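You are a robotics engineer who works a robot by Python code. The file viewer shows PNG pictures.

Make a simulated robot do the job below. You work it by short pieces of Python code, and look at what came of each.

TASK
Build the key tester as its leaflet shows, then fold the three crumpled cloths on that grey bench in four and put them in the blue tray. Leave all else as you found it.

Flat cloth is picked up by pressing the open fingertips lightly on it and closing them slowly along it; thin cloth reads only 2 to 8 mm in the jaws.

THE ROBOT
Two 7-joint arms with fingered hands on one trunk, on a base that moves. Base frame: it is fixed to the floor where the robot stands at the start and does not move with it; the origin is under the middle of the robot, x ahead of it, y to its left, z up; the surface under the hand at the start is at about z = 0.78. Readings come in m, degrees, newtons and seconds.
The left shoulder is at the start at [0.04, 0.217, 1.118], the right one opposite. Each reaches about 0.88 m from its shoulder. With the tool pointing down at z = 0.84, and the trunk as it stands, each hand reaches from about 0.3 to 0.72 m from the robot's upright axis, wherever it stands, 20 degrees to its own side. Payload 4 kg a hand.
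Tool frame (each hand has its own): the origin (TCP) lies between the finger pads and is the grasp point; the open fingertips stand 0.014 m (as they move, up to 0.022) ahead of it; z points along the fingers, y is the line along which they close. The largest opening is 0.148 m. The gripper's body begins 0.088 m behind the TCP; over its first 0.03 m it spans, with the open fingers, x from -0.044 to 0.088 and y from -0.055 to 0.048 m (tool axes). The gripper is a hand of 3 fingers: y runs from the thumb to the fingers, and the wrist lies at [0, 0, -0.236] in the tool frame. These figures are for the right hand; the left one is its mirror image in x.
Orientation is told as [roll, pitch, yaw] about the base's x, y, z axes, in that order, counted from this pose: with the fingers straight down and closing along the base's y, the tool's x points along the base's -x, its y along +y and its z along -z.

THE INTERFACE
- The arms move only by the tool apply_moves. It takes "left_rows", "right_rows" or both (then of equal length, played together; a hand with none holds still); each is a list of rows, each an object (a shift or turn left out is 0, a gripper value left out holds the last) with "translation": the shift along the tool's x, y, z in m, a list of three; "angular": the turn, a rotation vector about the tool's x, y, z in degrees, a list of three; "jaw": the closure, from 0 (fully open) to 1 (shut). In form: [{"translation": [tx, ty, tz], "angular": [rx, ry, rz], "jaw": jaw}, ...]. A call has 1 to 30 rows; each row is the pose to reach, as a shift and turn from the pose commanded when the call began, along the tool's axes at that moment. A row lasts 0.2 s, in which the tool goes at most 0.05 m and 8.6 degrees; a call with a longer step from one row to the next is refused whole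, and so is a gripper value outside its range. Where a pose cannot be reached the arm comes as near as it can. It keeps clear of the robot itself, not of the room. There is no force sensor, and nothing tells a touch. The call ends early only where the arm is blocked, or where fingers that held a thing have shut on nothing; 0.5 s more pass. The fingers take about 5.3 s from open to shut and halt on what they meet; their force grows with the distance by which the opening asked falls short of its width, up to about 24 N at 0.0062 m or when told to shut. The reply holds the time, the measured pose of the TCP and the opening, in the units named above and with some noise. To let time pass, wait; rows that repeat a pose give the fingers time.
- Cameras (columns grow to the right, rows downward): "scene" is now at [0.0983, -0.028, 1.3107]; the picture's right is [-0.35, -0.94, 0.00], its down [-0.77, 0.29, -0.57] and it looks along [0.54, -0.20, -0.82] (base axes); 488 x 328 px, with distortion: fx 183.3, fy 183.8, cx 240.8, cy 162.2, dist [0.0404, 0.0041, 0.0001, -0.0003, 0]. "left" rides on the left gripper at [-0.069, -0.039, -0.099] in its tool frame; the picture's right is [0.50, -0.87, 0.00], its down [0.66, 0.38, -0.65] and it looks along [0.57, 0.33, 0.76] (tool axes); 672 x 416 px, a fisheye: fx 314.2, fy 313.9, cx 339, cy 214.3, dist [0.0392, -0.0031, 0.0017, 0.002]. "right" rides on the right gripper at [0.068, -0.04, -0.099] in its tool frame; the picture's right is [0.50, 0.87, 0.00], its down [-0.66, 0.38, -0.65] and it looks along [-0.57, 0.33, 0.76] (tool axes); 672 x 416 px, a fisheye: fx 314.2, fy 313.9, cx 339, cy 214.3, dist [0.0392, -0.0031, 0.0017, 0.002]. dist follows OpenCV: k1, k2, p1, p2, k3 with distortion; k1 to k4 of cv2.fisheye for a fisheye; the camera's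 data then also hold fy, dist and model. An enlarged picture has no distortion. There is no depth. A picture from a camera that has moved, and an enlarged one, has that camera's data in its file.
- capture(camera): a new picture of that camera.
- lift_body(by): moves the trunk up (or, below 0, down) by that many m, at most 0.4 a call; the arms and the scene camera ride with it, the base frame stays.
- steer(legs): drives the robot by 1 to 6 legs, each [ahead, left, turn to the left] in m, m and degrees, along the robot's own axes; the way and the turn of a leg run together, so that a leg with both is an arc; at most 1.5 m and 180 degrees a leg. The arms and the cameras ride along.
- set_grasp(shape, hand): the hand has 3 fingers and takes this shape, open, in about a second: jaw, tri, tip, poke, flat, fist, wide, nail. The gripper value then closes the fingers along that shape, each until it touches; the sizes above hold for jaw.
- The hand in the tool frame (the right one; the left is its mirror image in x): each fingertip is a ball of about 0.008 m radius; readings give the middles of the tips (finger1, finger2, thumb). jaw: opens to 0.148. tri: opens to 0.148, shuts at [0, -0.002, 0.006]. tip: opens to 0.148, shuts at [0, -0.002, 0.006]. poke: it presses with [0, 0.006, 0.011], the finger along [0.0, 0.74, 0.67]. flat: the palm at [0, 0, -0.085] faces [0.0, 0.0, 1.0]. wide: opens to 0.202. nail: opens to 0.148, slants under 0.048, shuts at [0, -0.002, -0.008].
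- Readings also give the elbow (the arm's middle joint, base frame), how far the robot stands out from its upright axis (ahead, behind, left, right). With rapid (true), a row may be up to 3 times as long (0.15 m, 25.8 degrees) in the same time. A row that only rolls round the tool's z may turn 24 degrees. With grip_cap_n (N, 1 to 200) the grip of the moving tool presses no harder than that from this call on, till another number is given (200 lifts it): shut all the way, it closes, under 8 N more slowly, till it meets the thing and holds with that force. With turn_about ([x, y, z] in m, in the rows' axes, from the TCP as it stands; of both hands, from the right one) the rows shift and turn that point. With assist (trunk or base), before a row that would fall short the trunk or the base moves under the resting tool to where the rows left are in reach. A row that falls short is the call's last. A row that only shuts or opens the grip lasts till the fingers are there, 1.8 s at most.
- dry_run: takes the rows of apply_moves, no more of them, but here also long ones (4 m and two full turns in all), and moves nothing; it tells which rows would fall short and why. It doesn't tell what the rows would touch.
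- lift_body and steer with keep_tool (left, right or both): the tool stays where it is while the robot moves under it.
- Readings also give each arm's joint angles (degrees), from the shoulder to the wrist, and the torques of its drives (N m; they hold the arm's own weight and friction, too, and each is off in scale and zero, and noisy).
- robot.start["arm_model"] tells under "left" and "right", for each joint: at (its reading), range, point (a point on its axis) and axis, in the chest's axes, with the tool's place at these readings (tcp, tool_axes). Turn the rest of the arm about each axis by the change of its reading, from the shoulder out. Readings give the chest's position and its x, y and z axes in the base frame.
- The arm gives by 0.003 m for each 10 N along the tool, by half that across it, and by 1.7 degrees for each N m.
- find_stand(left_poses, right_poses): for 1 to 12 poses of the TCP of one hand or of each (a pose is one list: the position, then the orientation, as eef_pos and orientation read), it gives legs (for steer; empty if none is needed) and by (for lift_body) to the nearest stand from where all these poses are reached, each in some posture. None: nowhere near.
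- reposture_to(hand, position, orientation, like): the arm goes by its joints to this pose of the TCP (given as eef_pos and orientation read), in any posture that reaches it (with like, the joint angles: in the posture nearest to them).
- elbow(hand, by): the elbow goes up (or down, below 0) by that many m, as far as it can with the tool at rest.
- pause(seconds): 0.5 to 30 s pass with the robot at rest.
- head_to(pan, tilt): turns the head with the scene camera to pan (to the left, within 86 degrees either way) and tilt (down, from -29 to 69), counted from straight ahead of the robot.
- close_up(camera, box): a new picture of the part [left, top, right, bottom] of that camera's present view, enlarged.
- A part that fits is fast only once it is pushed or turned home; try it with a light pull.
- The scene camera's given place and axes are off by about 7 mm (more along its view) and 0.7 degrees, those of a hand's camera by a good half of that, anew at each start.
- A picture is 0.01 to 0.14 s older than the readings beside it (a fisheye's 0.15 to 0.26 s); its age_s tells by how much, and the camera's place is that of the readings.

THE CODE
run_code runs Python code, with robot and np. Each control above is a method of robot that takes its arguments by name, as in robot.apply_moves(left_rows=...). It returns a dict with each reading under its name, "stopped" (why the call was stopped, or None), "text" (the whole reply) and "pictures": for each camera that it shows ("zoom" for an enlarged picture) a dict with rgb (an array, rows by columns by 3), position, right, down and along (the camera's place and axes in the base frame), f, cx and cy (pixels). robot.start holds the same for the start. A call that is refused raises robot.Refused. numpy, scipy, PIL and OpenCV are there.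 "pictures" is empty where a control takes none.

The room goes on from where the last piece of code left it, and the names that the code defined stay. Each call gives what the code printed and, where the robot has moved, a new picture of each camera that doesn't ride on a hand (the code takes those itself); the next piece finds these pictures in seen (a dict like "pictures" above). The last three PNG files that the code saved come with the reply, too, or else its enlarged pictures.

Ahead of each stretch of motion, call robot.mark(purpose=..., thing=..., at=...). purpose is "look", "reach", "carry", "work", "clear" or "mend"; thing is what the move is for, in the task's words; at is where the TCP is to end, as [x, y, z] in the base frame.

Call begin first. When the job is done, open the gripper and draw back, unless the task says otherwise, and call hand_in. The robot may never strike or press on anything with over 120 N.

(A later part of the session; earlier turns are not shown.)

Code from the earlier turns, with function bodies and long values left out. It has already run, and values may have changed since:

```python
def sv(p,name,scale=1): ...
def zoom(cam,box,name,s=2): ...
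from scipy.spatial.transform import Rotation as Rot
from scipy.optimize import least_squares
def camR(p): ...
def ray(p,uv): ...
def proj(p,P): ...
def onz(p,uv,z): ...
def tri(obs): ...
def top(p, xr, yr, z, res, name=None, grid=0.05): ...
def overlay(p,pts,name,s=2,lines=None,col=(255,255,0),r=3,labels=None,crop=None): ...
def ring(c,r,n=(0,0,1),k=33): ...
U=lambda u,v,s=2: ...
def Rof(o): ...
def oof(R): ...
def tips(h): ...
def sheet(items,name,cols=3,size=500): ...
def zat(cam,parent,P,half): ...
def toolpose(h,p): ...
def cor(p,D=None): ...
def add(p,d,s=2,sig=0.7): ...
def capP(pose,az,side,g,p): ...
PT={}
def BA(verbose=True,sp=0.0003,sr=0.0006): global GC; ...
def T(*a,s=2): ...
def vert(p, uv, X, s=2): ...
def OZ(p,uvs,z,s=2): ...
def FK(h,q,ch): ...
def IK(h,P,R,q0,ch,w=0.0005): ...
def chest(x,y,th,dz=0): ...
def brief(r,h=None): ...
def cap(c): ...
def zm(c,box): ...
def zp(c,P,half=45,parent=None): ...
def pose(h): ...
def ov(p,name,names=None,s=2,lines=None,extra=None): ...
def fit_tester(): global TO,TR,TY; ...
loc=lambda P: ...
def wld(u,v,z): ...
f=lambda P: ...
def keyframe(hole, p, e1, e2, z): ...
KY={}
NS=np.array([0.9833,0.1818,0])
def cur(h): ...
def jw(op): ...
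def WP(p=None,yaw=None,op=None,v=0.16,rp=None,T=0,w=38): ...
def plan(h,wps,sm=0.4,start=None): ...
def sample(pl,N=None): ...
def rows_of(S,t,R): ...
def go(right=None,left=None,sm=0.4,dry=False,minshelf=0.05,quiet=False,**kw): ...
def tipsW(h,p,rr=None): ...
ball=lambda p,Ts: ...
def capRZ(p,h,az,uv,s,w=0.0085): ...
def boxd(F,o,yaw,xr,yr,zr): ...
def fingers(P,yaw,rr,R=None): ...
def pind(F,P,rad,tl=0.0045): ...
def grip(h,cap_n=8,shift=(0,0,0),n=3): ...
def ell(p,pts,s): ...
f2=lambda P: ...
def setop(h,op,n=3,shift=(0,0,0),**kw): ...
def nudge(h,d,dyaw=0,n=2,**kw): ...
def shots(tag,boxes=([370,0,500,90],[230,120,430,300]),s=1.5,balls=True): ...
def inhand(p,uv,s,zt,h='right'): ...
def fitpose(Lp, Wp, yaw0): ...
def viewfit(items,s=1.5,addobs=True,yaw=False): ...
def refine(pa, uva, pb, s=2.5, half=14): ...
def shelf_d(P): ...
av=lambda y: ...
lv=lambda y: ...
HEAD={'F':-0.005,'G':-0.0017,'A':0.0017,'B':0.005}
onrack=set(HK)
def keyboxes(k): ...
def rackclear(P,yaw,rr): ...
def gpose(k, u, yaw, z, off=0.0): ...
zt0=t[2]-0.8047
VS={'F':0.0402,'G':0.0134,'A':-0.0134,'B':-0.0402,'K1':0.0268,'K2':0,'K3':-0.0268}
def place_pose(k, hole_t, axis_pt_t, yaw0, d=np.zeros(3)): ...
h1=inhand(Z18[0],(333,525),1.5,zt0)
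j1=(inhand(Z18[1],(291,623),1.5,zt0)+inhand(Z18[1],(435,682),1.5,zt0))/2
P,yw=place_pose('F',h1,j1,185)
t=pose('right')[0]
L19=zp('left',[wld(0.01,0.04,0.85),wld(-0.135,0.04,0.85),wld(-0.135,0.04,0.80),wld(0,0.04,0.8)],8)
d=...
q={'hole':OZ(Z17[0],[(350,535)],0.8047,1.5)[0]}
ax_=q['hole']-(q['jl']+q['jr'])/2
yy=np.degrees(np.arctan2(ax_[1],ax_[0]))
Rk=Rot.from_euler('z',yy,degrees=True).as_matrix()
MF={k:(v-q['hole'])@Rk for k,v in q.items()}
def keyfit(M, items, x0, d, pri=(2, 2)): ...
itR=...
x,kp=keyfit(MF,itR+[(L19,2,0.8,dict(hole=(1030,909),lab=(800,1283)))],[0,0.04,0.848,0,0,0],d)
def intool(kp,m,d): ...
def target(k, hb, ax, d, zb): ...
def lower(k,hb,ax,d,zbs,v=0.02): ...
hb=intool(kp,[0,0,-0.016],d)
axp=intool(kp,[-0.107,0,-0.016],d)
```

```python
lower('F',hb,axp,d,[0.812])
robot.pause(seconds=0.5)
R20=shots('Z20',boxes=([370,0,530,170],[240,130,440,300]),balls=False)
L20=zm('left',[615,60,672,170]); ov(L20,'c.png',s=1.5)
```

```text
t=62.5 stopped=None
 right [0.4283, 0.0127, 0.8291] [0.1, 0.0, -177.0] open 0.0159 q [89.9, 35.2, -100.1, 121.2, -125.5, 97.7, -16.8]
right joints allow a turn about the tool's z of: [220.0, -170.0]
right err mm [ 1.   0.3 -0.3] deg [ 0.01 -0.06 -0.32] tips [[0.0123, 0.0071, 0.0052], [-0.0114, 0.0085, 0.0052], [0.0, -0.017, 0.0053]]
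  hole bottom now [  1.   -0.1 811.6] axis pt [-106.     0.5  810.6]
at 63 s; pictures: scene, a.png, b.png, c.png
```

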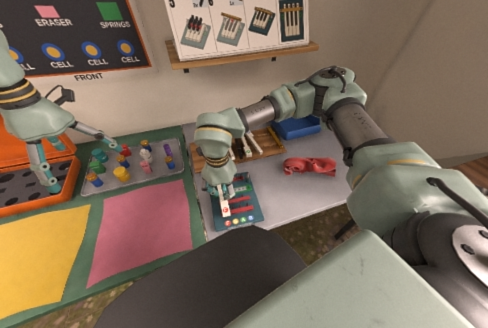

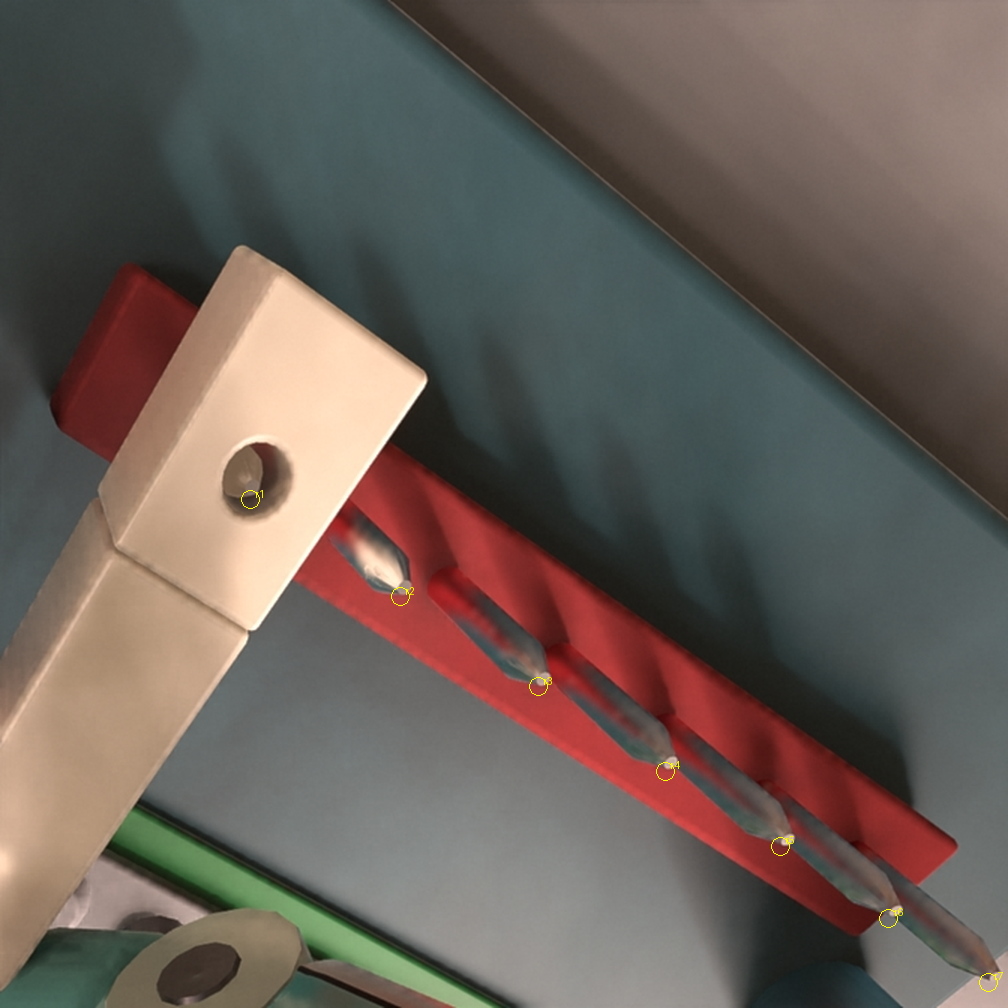

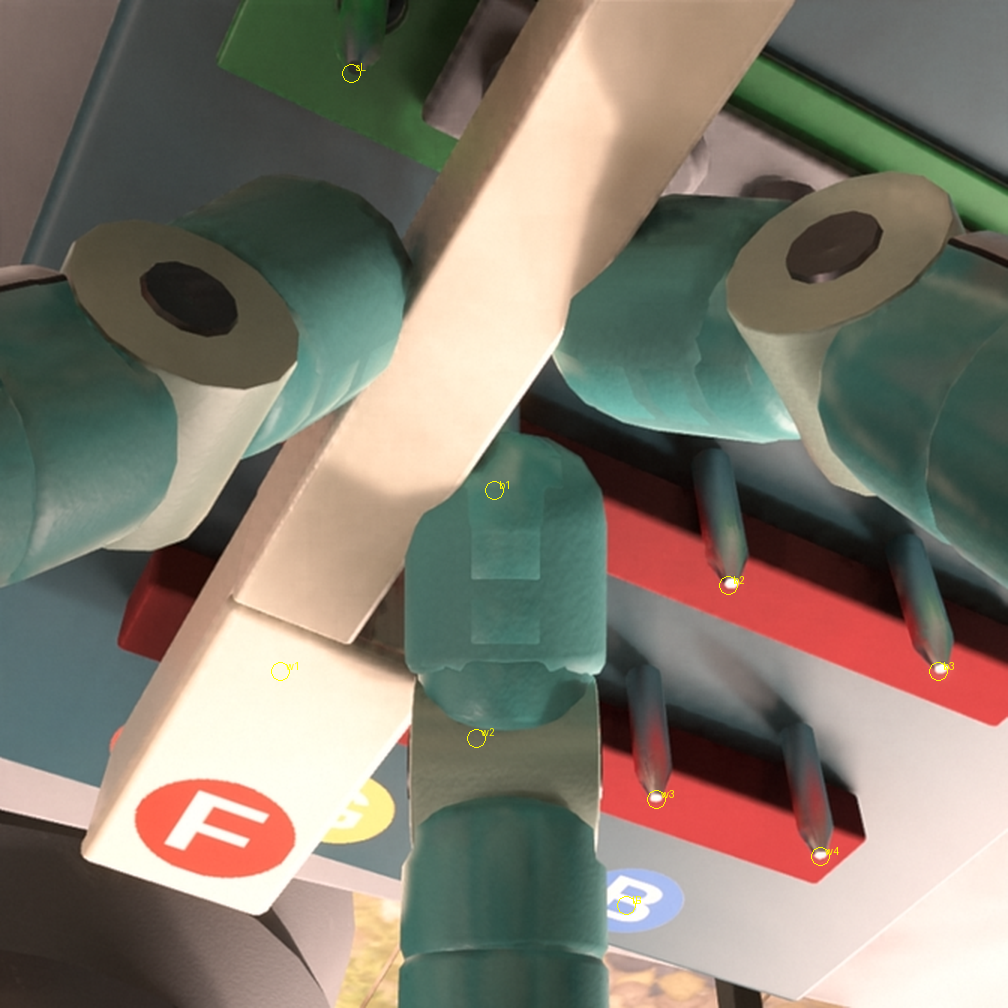

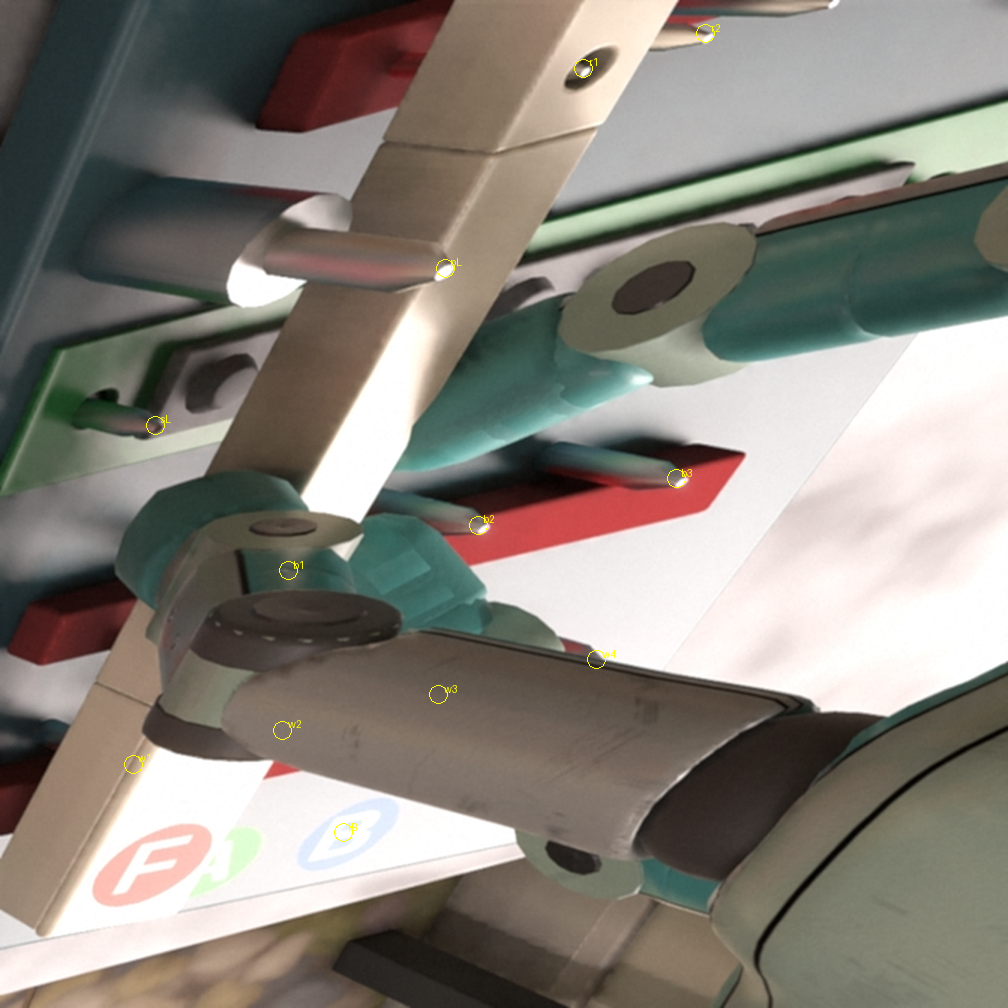

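```python
t=pose('right')[0]
robot.mark(purpose='clear',thing='key F',at=(t+[0,0,0.04]).tolist())
go(right=[WP(op=0.024),WP(T=0.4),WP(t+[0,0,0.04],v=0.07)],sm=0.2)
onrack.discard('F')
KY['G']=KY['G']%360; KY['B']=KY['B']%360; KY['K3']=KY['K3']%360
for u in(-0.05,-0.058):
  for z,off in((0.812,-0.001),(0.81,-0.003),(0.807,-0.0055),(0.807,-0.003),(0.807,0)): print(u,z,off,rackclear(gpose('G',u,KY['G'],z,off),KY['G'],0.0205))
def keylines(k,z0=0.8052):
    if k[0]=='K': return [[wld(u,VS[k]+v,z0+0.026) for u,v in((-0.026,-.0055),(-0.088,-.0055),(-0.088,.0055),(-0.026,.0055),(-0.026,-.0055))],[wld(u,VS[k]+v,z0+0.016) for u,v in((-0.026,-.006),(0.01,-.006),(0.01,.006),(-0.026,.006))]]
    h=HEAD[k]; return [[wld(u,VS[k]+v,z0+0.016) for u,v in((0.01,-.006),(-0.09,-.006),(-0.09,h-.011),(-0.135,h-.011),(-0.135,h+.011),(-0.09,h+.011),(-0.09,.006),(0.01,.006),(0.01,-.006))]]
L21=zm('left',[600,55,672,170]); ov(L21,'a.png',s=1.5,lines=keylines('F'))
S21=zp('scene',[PT['pL'],PT['pR'],PT['lB'],PT['w1']],8); ov(S21,'b.png',s=2.5,lines=keylines('F'))
```

```text
right rows 9 shelf 0.26
t=65.8 stopped=None
 right [0.4278, 0.0127, 0.8694] [0.1, 0.0, -177.0] open 0.0236 q [94.4, 35.5, -97.8, 122.0, -121.2, 100.8, -18.3]
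right joints allow a turn about the tool's z of: [220.0, -160.0]
right err mm [-0.4  0.   0.5] deg [-0.03 -0.    0.01] tips [[0.0166, 0.0105, 0.0062], [-0.0175, 0.0091, 0.0063], [0.0001, -0.0213, 0.0059]]
-0.05 0.812 -0.001 {'G': [-0.7, -0.7, 2.9], 'K3': [2.4, -1.7, 38.9], 'K2': [35.8, 36.4, -1.3]}
-0.05 0.81 -0.003 {'G': [-2.7, -2.8, 4.9], 'K3': [3.6, -0.9, 40.9], 'K2': [33.8, 34.4, -4.1]}
-0.05 0.807 -0.0055 {'G': [-5.2, -5.3, 7.4], 'K3': [5.6, 1.0, 43.3], 'K2': [31.3, 31.9, -7.4]}
-0.05 0.807 -0.003 {'G': [-2.7, -2.8, 4.9], 'K3': [3.2, -1.5, 40.9], 'K2': [33.8, 34.4, -5.6]}
-0.05 0.807 0 {'G': [0.3, 0.2, 1.9], 'K3': [0.3, -4.5, 37.9], 'K2': [36.8, 37.4, -3.3]}
-0.058 0.812 -0.001 {'G': [-0.7, -0.7, 2.9], 'K3': [5.7, -1.2, 39.4], 'K2': [35.7, 36.3, -1.5]}
-0.058 0.81 -0.003 {'G': [-2.7, -2.8, 4.9], 'K3': [7.1, -0.4, 41.4], 'K2': [33.7, 34.3, -4.2]}
-0.058 0.807 -0.0055 {'G': [-5.2, -5.3, 7.4], 'K3': [8.8, 1.5, 43.9], 'K2': [31.2, 31.8, -7.6]}
-0.058 0.807 -0.003 {'G': [-2.7, -2.8, 4.9], 'K3': [6.8, -0.9, 41.4], 'K2': [33.7, 34.3, -5.7]}
-0.058 0.807 0 {'G': [0.3, 0.2, 1.9], 'K3': [4.6, -3.9, 38.4], 'K2': [36.7, 37.3, -3.4]}
at 66 s; pictures: scene, a.png, b.png
```

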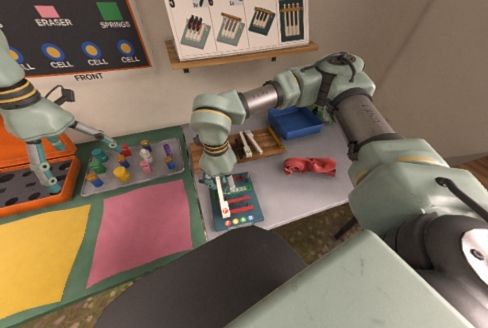

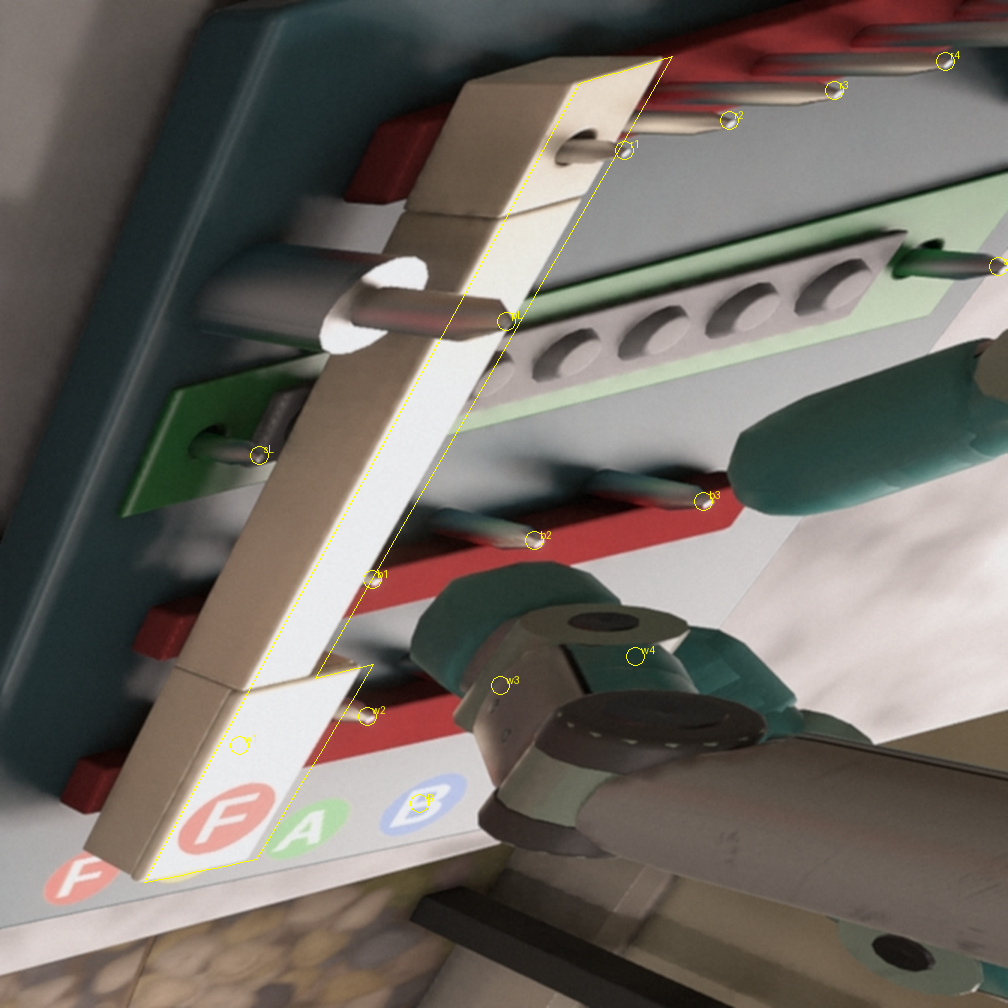

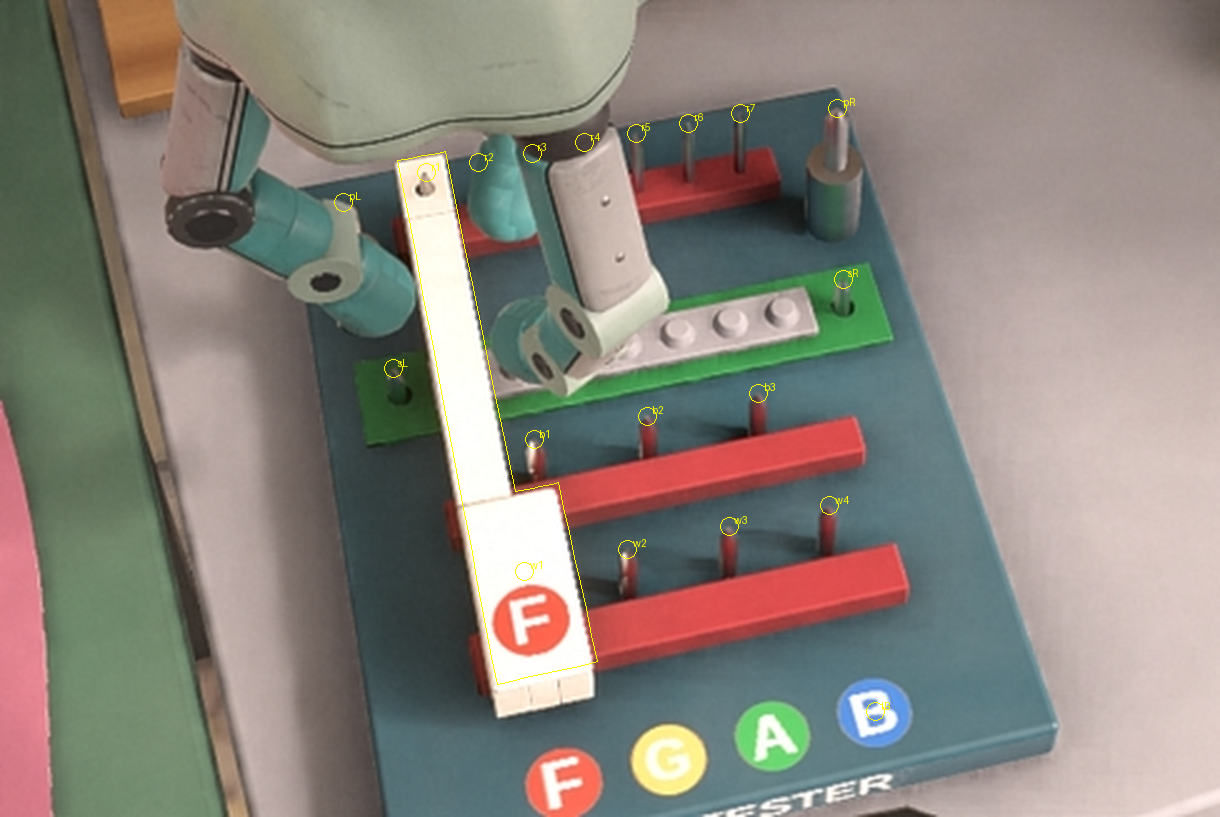

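```python
yG=KY['G']; GG=gpose('G',-0.056,yG,0.8077,-0.001); print(rackclear(GG,yG,0.0195),GG@NS)
robot.mark(purpose='reach',thing='key G',at=GG.tolist())
go(right=[WP(GG-0.04*av(9)+[0,0,0.055],yG,0.023,v=0.15),WP(GG+[0,0,0.023],v=0.06)])
robot.pause(seconds=0.5)
R22=shots('Z22',boxes=([350,0,520,150],[240,170,400,300]),balls=False)
for z in Z22: print(ov(z,'/tmp/w/x.jpg',s=1.5))
```

```text
{'G': [-1.2, -1.3, 1.9], 'K3': [3.9, -2.5, 38.3], 'K2': [35.2, 35.8, -3.0]} 0.6449653646660068
right rows 14 shelf 0.051
t=69.2 stopped=None
 right [0.6623, -0.0356, 0.8303] [0.2, -0.3, -170.8] open 0.0228 q [92.0, 31.7, -104.5, 67.0, -111.3, 93.9, -73.5]
right joints allow a turn about the tool's z of: [270.0, -100.0]
right err mm [ 0.5  0.6 -0.5] deg [ 0.1  -0.29 -0.12] tips [[0.0166, 0.0105, 0.0062], [-0.0175, 0.0091, 0.0063], [-0.0001, -0.0197, 0.0061]]
{'hA': (962, 875), 'tG': (334, 354)}
{'hG': (289, 515), 'hK3': (550, 682), 'tA': (872, 749)}
at 70 s; pictures: scene, a.png, b.png
```

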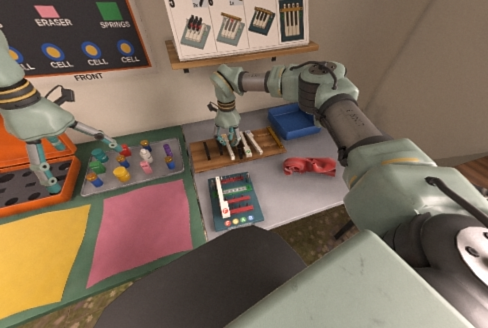

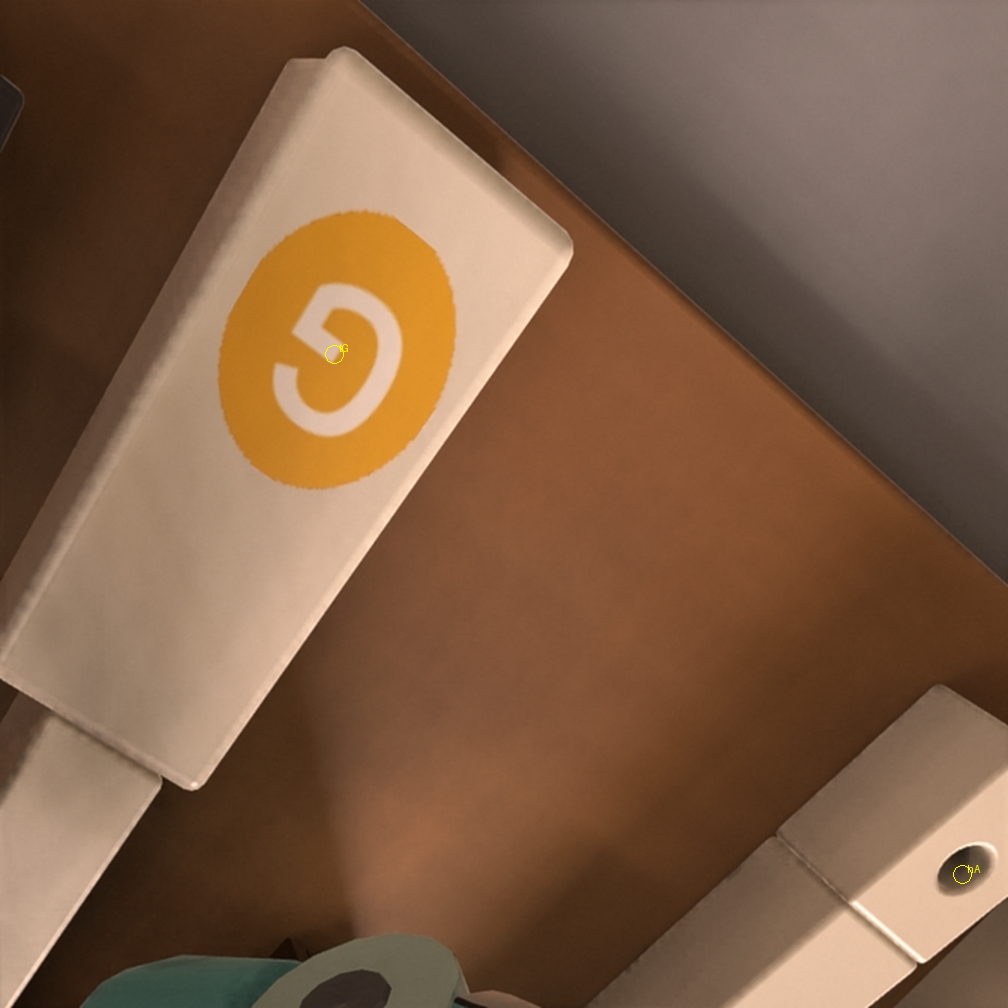

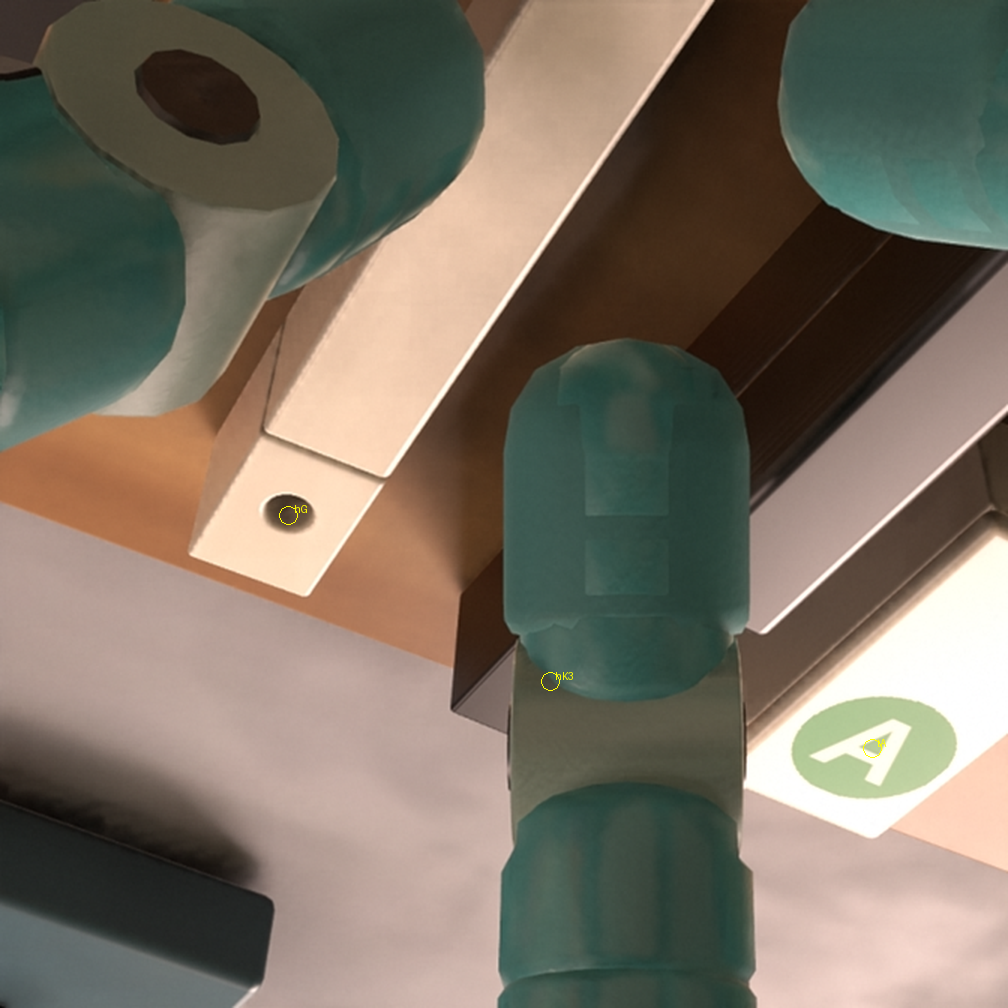

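```python
d=viewfit([(Z22[0],dict(tG=(337,350),hA=(966,870))),(Z22[1],dict(hG=(287,513),tA=(874,748)))])
hG_=OZ(Z22[1],[(287,513)],0.8047,1.5)[0]; e=OZ(Z22[0],[(55,713),(162,779)],0.8047,1.5); dd=hG_-e.mean(0); yG=np.degrees(np.arctan2(dd[1],dd[0]))%360; print(hG_,yG,np.linalg.norm(e[0]-e[1]),np.linalg.norm(dd))
KY['G']=yG; PT['hG']=hG_
GG=gpose('G',-0.056,yG,0.8077,-0.0008)
go(right=[WP(GG+[0,0,0.012],yG,v=0.04),WP(GG,v=0.02)],sm=0.2)
r=setop('right',0.012,n=4,grip_cap_n=4)
BX=([350,0,520,150],[240,170,400,300])
R23=shots('Z23',boxes=BX,balls=False)
```

```text
view offset mm [0.34 0.21 0.16] rms mm 0.09
[ 0.6074 -0.0413  0.8047] 189.42715230057914 0.01124327084365228 0.0897484375372498
right rows 6 shelf 0.053
t=71.2 stopped=None
 right [0.6623, -0.0361, 0.8078] [-0.1, 0.2, -170.3] open 0.0227 q [89.6, 32.0, -104.1, 67.2, -111.9, 90.9, -72.4]
right joints allow a turn about the tool's z of: [260.0, -100.0]
right err mm [-0.2 -0.1 -0.1] deg [-0.22  0.29  0.3 ] tips [[0.0166, 0.0105, 0.0062], [-0.0175, 0.0091, 0.0063], [0.0004, -0.0187, 0.0061]]
t=72.5 stopped=None
 right [0.6623, -0.0364, 0.8077] [-0.1, 0.3, -170.3] open 0.0146 q [89.6, 32.1, -104.1, 67.3, -111.9, 90.9, -72.4]
right joints allow a turn about the tool's z of: [260.0, -100.0]
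tips [[0.0119, 0.0082, 0.0048], [-0.011, 0.0088, 0.0055], [-0.0004, -0.0153, 0.0066]] tq [19.24, 1.03, 5.84, 0.6, -0.07, 0.05, -0.06] pose [ 0.663  -0.036   0.8075]
at 73 s; pictures: scene, a.png, b.png
```

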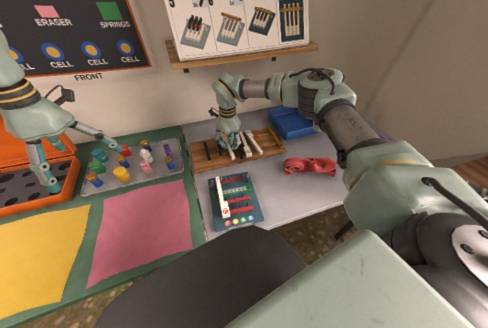

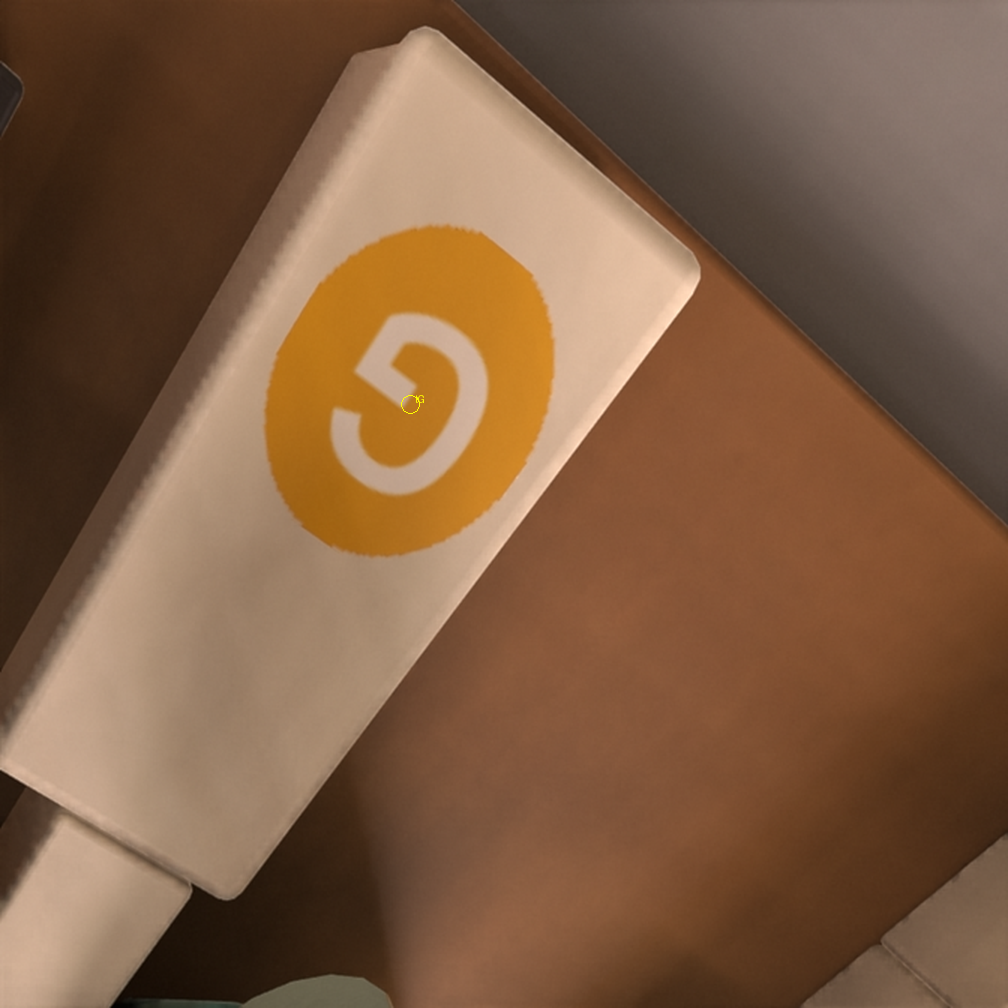

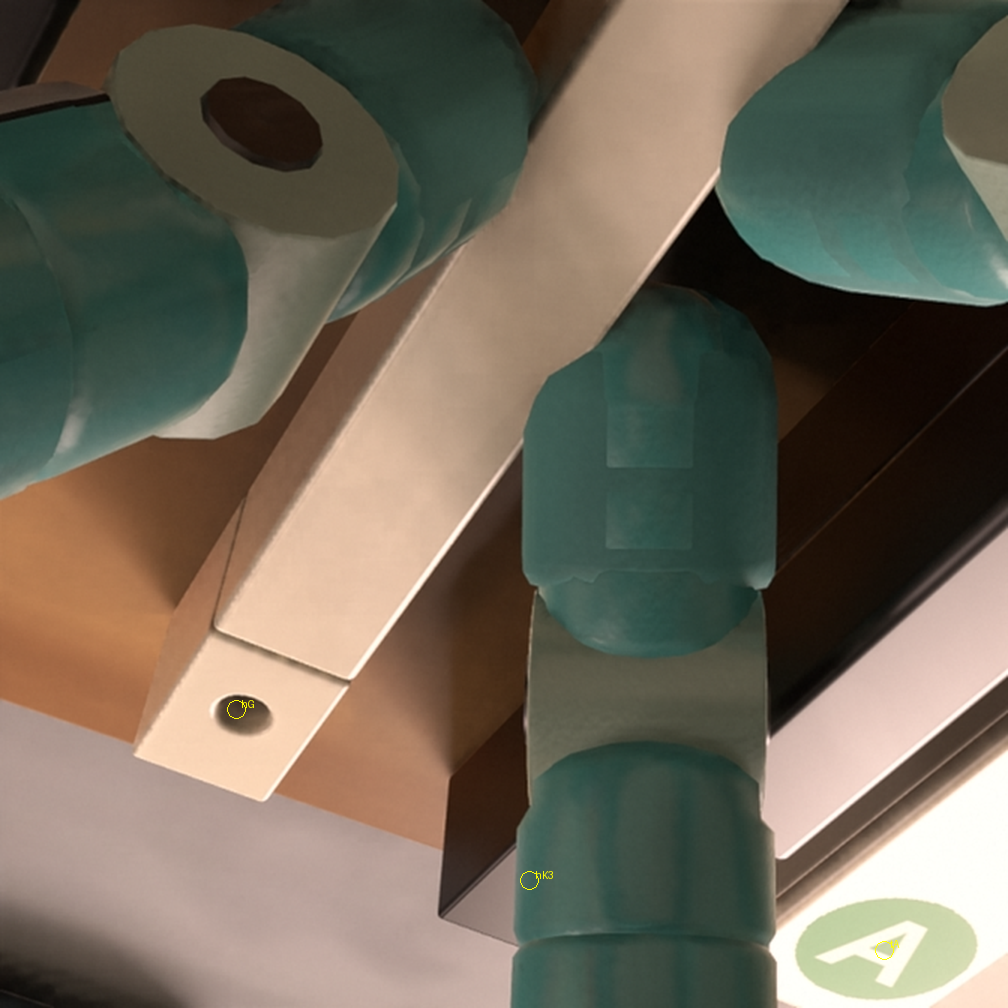

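```python
def mkmodel(items,z=0.8047,s=1.5,ax=('jl','jr')):
    q={}
    for p,ob in items:
        for k,uv in ob.items(): q[k]=OZ(p,[uv],z if not k.startswith('T') else z+0.0103,s)[0]
    a=q['hole']-np.mean([q[k] for k in ax],0); Rk=Rot.from_euler('z',np.arctan2(a[1],a[0])).as_matrix()
    M={k:(v-q['hole'])@Rk for k,v in q.items()}; print({k:np.round(v*1e3,1).tolist() for k,v in M.items()})
    t,R=toolpose('right',items[0][0]); return M,(q['hole']-t)@R,(np.mean([q[k] for k in ax],0)*[1,1,0]+[0,0,z]-t)@R
MG,hT,aT=mkmodel([(Z23[0],dict(lab=(410,391),jl=(67,812),jr=(192,885),hr=(229,898),fr=(700,272),fl=(425,28))),(Z23[1],dict(hole=(241,714),rl=(135,755),rr=(265,801),sl=(216,626),sr=(349,680)))]); print(hT,aT)
t=pose('right')[0]
robot.mark(purpose='carry',thing='key G',at=wld(-0.056,0.018,0.83).tolist())
go(right=[WP(t+[0,0,0.016],v=0.04),WP(t-0.02*av(9.4)+[0,0,0.034],v=0.07)],sm=0.3)
R24=shots('Z24',boxes=BX,balls=False)
```

```text
{'lab': [-122.5, -1.8, 0.0], 'jl': [-90.2, -5.6, 0.0], 'jr': [-90.1, 5.6, 0.0], 'hr': [-90.7, 8.7, 0.0], 'fr': [-135.3, 8.7, 0.0], 'fl': [-135.4, -12.3, 0.0], 'hole': [0.0, 0.0, 0.0], 'rl': [9.3, -5.6, 0.0], 'rr': [9.8, 6.2, 0.0], 'sl': [-9.0, -5.7, 0.0], 'sr': [-8.2, 5.9, 0.0]}
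[-0.0561 -0.0036  0.0025] [ 0.0341 -0.0039  0.003 ]
right rows 6 shelf 0.058
t=74.1 stopped=None
 right [0.6426, -0.0384, 0.8416] [-0.1, 0.3, -170.3] open 0.0146 q [93.7, 35.0, -104.3, 75.5, -112.4, 93.8, -68.7]
right joints allow a turn about the tool's z of: [260.0, -100.0]
right err mm [0.1 1.1 0. ] deg [0.03 0.09 0.01] tips [[0.0108, 0.0081, 0.0048], [-0.0108, 0.0081, 0.0053], [-0.0004, -0.0153, 0.0066]]
at 74 s; pictures: scene, a.png, b.png
```

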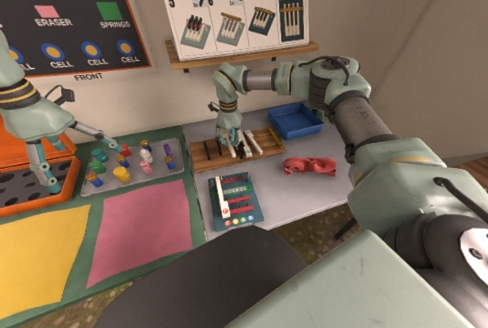

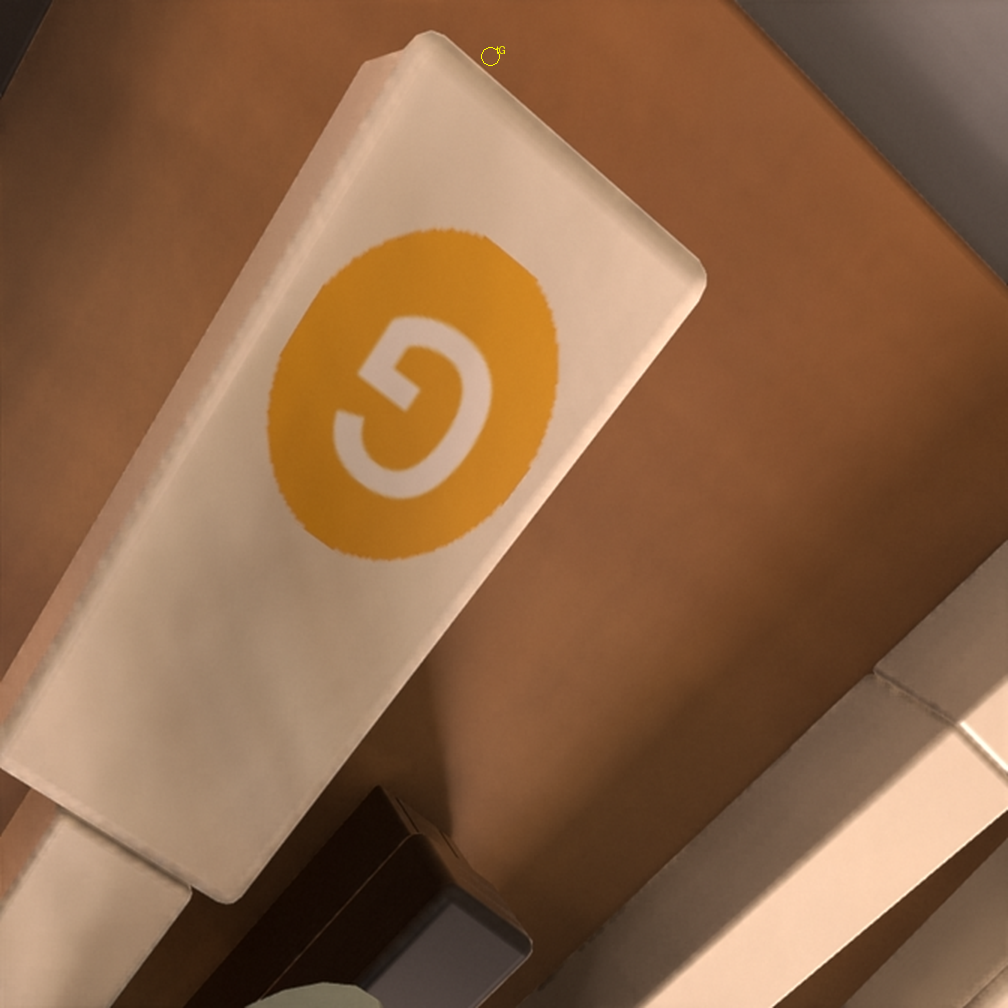

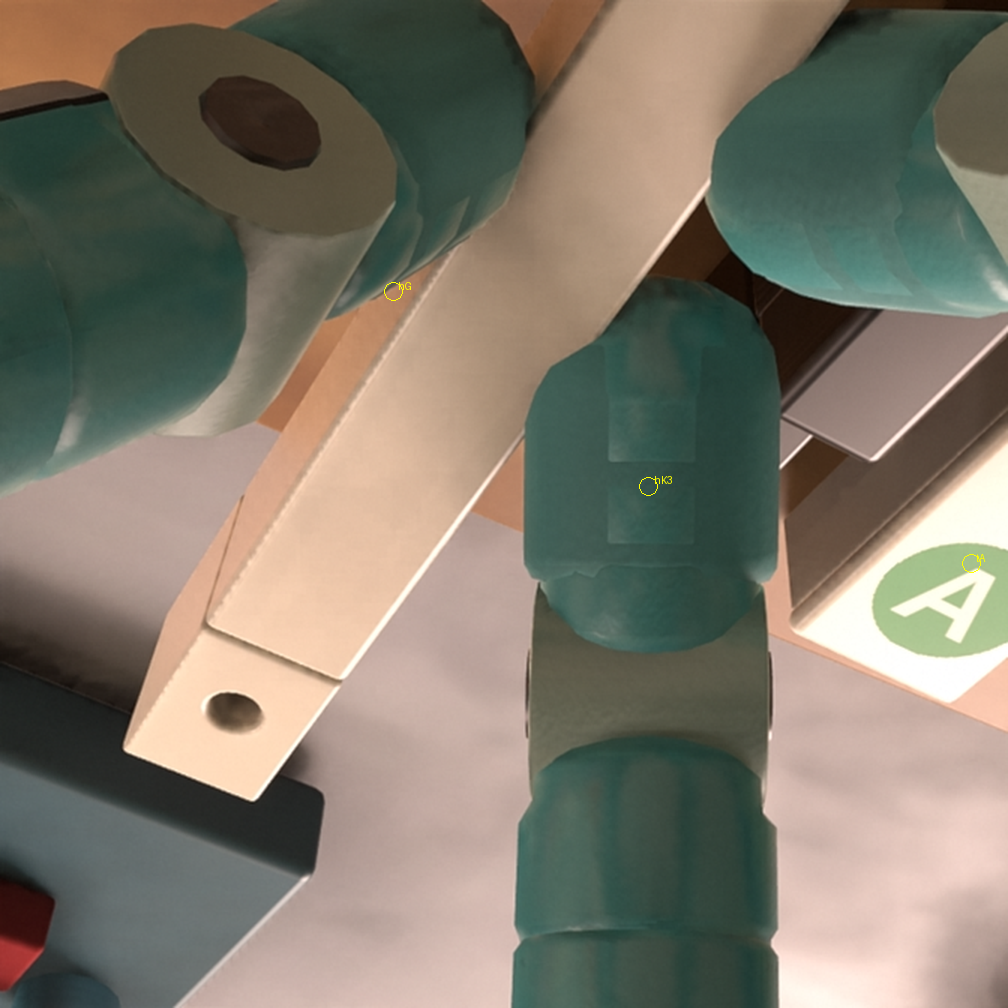

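```python
h1=inhand(Z24[1],(232,711),1.5,0.0025); j1=(inhand(Z24[0],(66,812),1.5,0.003)+inhand(Z24[0],(191,887),1.5,0.003))/2; print(h1,j1)
P,yw=place_pose('G',h1,j1,5,d=np.array([0.0005,0,0])); P[2]=0.8275+0.016+0.0045+0.0025; print(P,yw)
t=pose('right')[0]
w=[WP(t-0.04*av(9)+[0,0,0.03],180,v=0.1),WP(np.r_[P[:2],0.876],yw,v=0.14,w=41),WP(P,yw,v=0.04)]
go(right=w)
robot.pause(seconds=0.5)
BX2=([350,0,540,170],[230,170,430,330])
R25=shots('Z25',boxes=BX2,balls=False)
L25=zm('left',[615,50,672,165]); print(ov(L25,'c.png',s=1.5))
for z in Z25: print(ov(z,'/tmp/w/x.jpg',s=1.5))
```

```text
[-0.056  -0.0044  0.0025] [ 0.034 -0.004  0.003]
[ 0.4328 -0.005   0.8505] 5.125522039867747
right rows 30 shelf 0.067
t=80.4 stopped=None
 right [0.4321, -0.0056, 0.8514] [-0.2, 0.2, 5.2] open 0.0146 q [73.9, 37.6, -74.8, 122.9, -142.9, 126.6, 142.3]
right joints allow a turn about the tool's z of: [50.0, -340.0]
right err mm [-0.7 -0.9  0.9] deg [-0.26  0.14  0.08] tips [[0.0108, 0.0081, 0.0048], [-0.0108, 0.0081, 0.0053], [-0.0004, -0.0153, 0.0066]]
{'b3': (730, 838), 'lB': (614, 961), 'r1': (697, 695), 'r2': (740, 683), 'r3': (783, 671), 'r4': (828, 659), 'r5': (873, 646), 'r6': (920, 633), 'r7': (967, 620), 'sL': (549, 819), 'sR': (850, 742), 'tF': (656, 375), 'w4': (702, 901), 'b1': (595, 870), 'b2': (661, 854), 'pL': (649, 765), 'w1': (541, 937), 'w2': (593, 925), 'w3': (647, 913)}
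{'b1': (107, 837), 'w1': (352, 624), 'w2': (172, 498)}
{'r1': (482, 515), 'r2': (384, 478), 'r3': (280, 436), 'r4': (170, 394), 'r5': (56, 350), 'sL': (787, 241), 'tF': (453, 813), 'pL': (706, 598)}
at 81 s; pictures: scene, a.png, b.png, c.png
```

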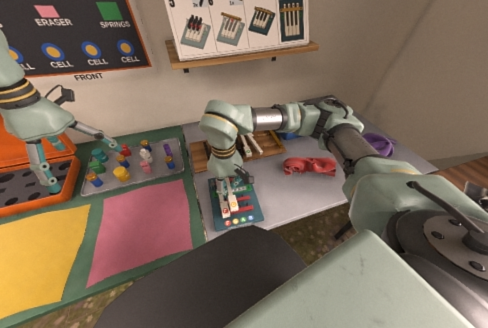

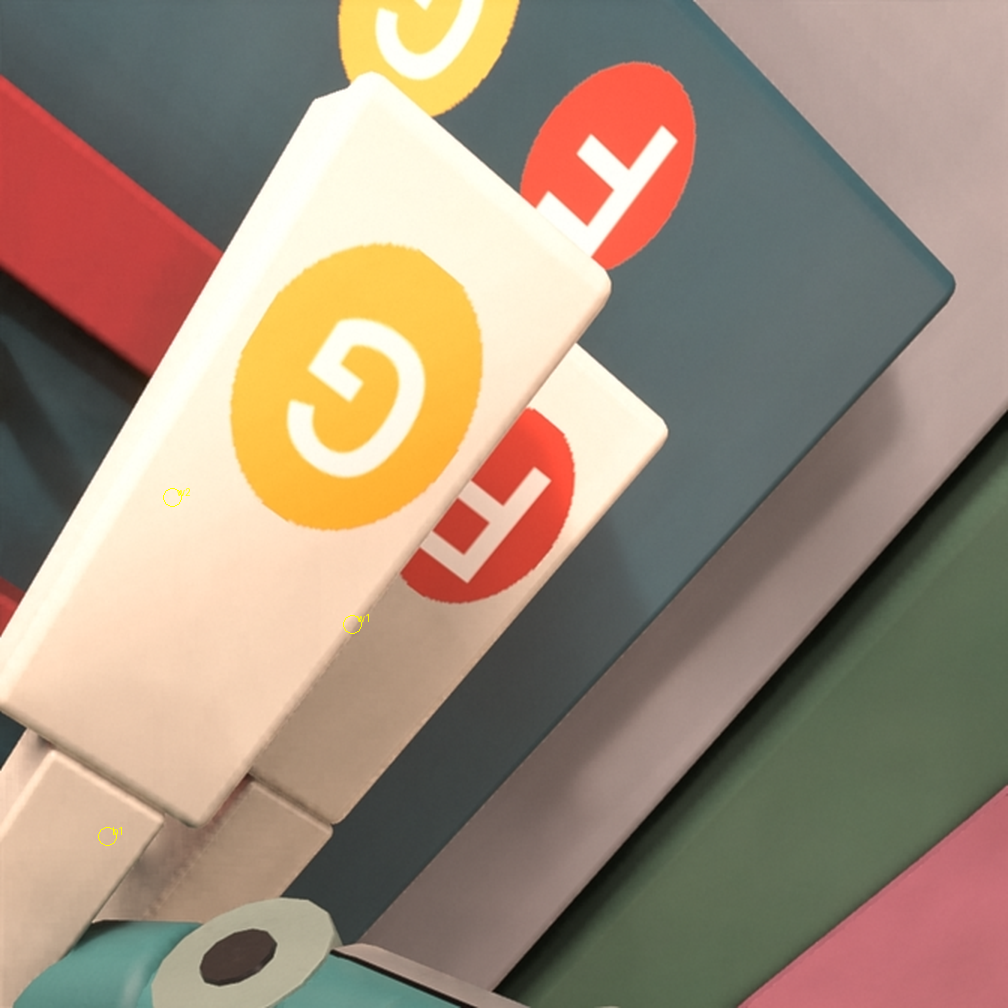

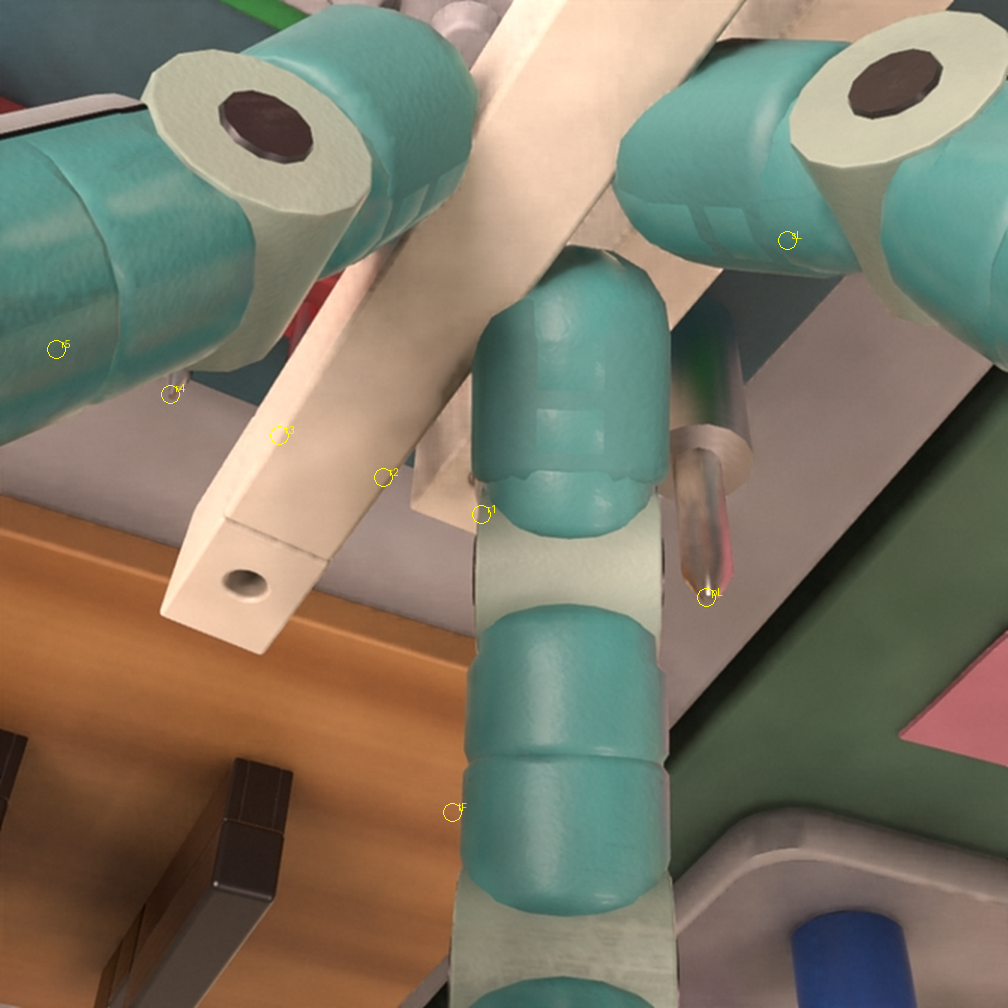

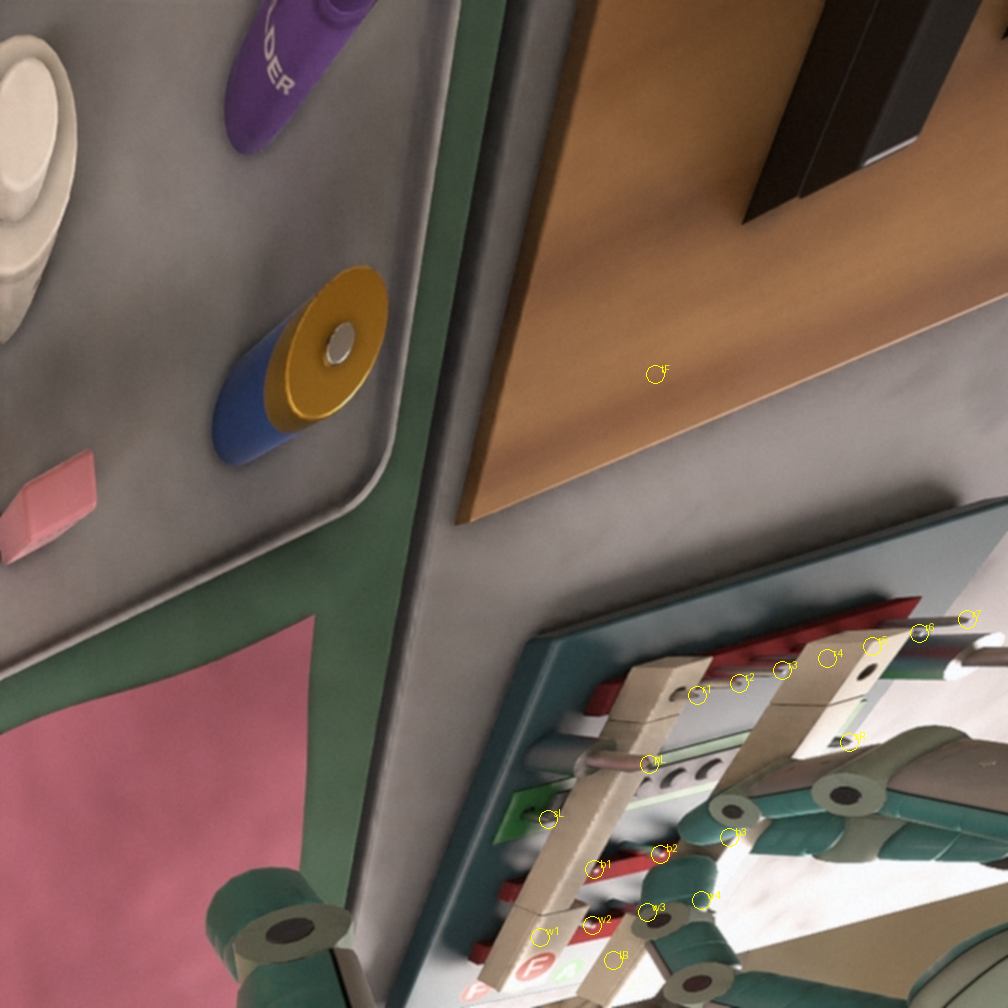

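```python
Z25c=zp('right',[PT['w3'],PT['w4'],PT['b3'],PT['b2']],15); print(ov(Z25c,'a.png',s=1.5))
L25b=zm('left',[640,60,672,105]); print(ov(L25b,'b.png',s=1.5))
```

```text
{'b3': (296, 691), 'w4': (380, 30), 'b2': (669, 905), 'w3': (764, 306)}
{'b3': (481, 851), 'r1': (333, 200), 'r2': (527, 146), 'r3': (722, 90), 'r4': (928, 35), 'b2': (166, 925), 'pL': (113, 517)}
at 81 s; pictures: a.png, b.png
```

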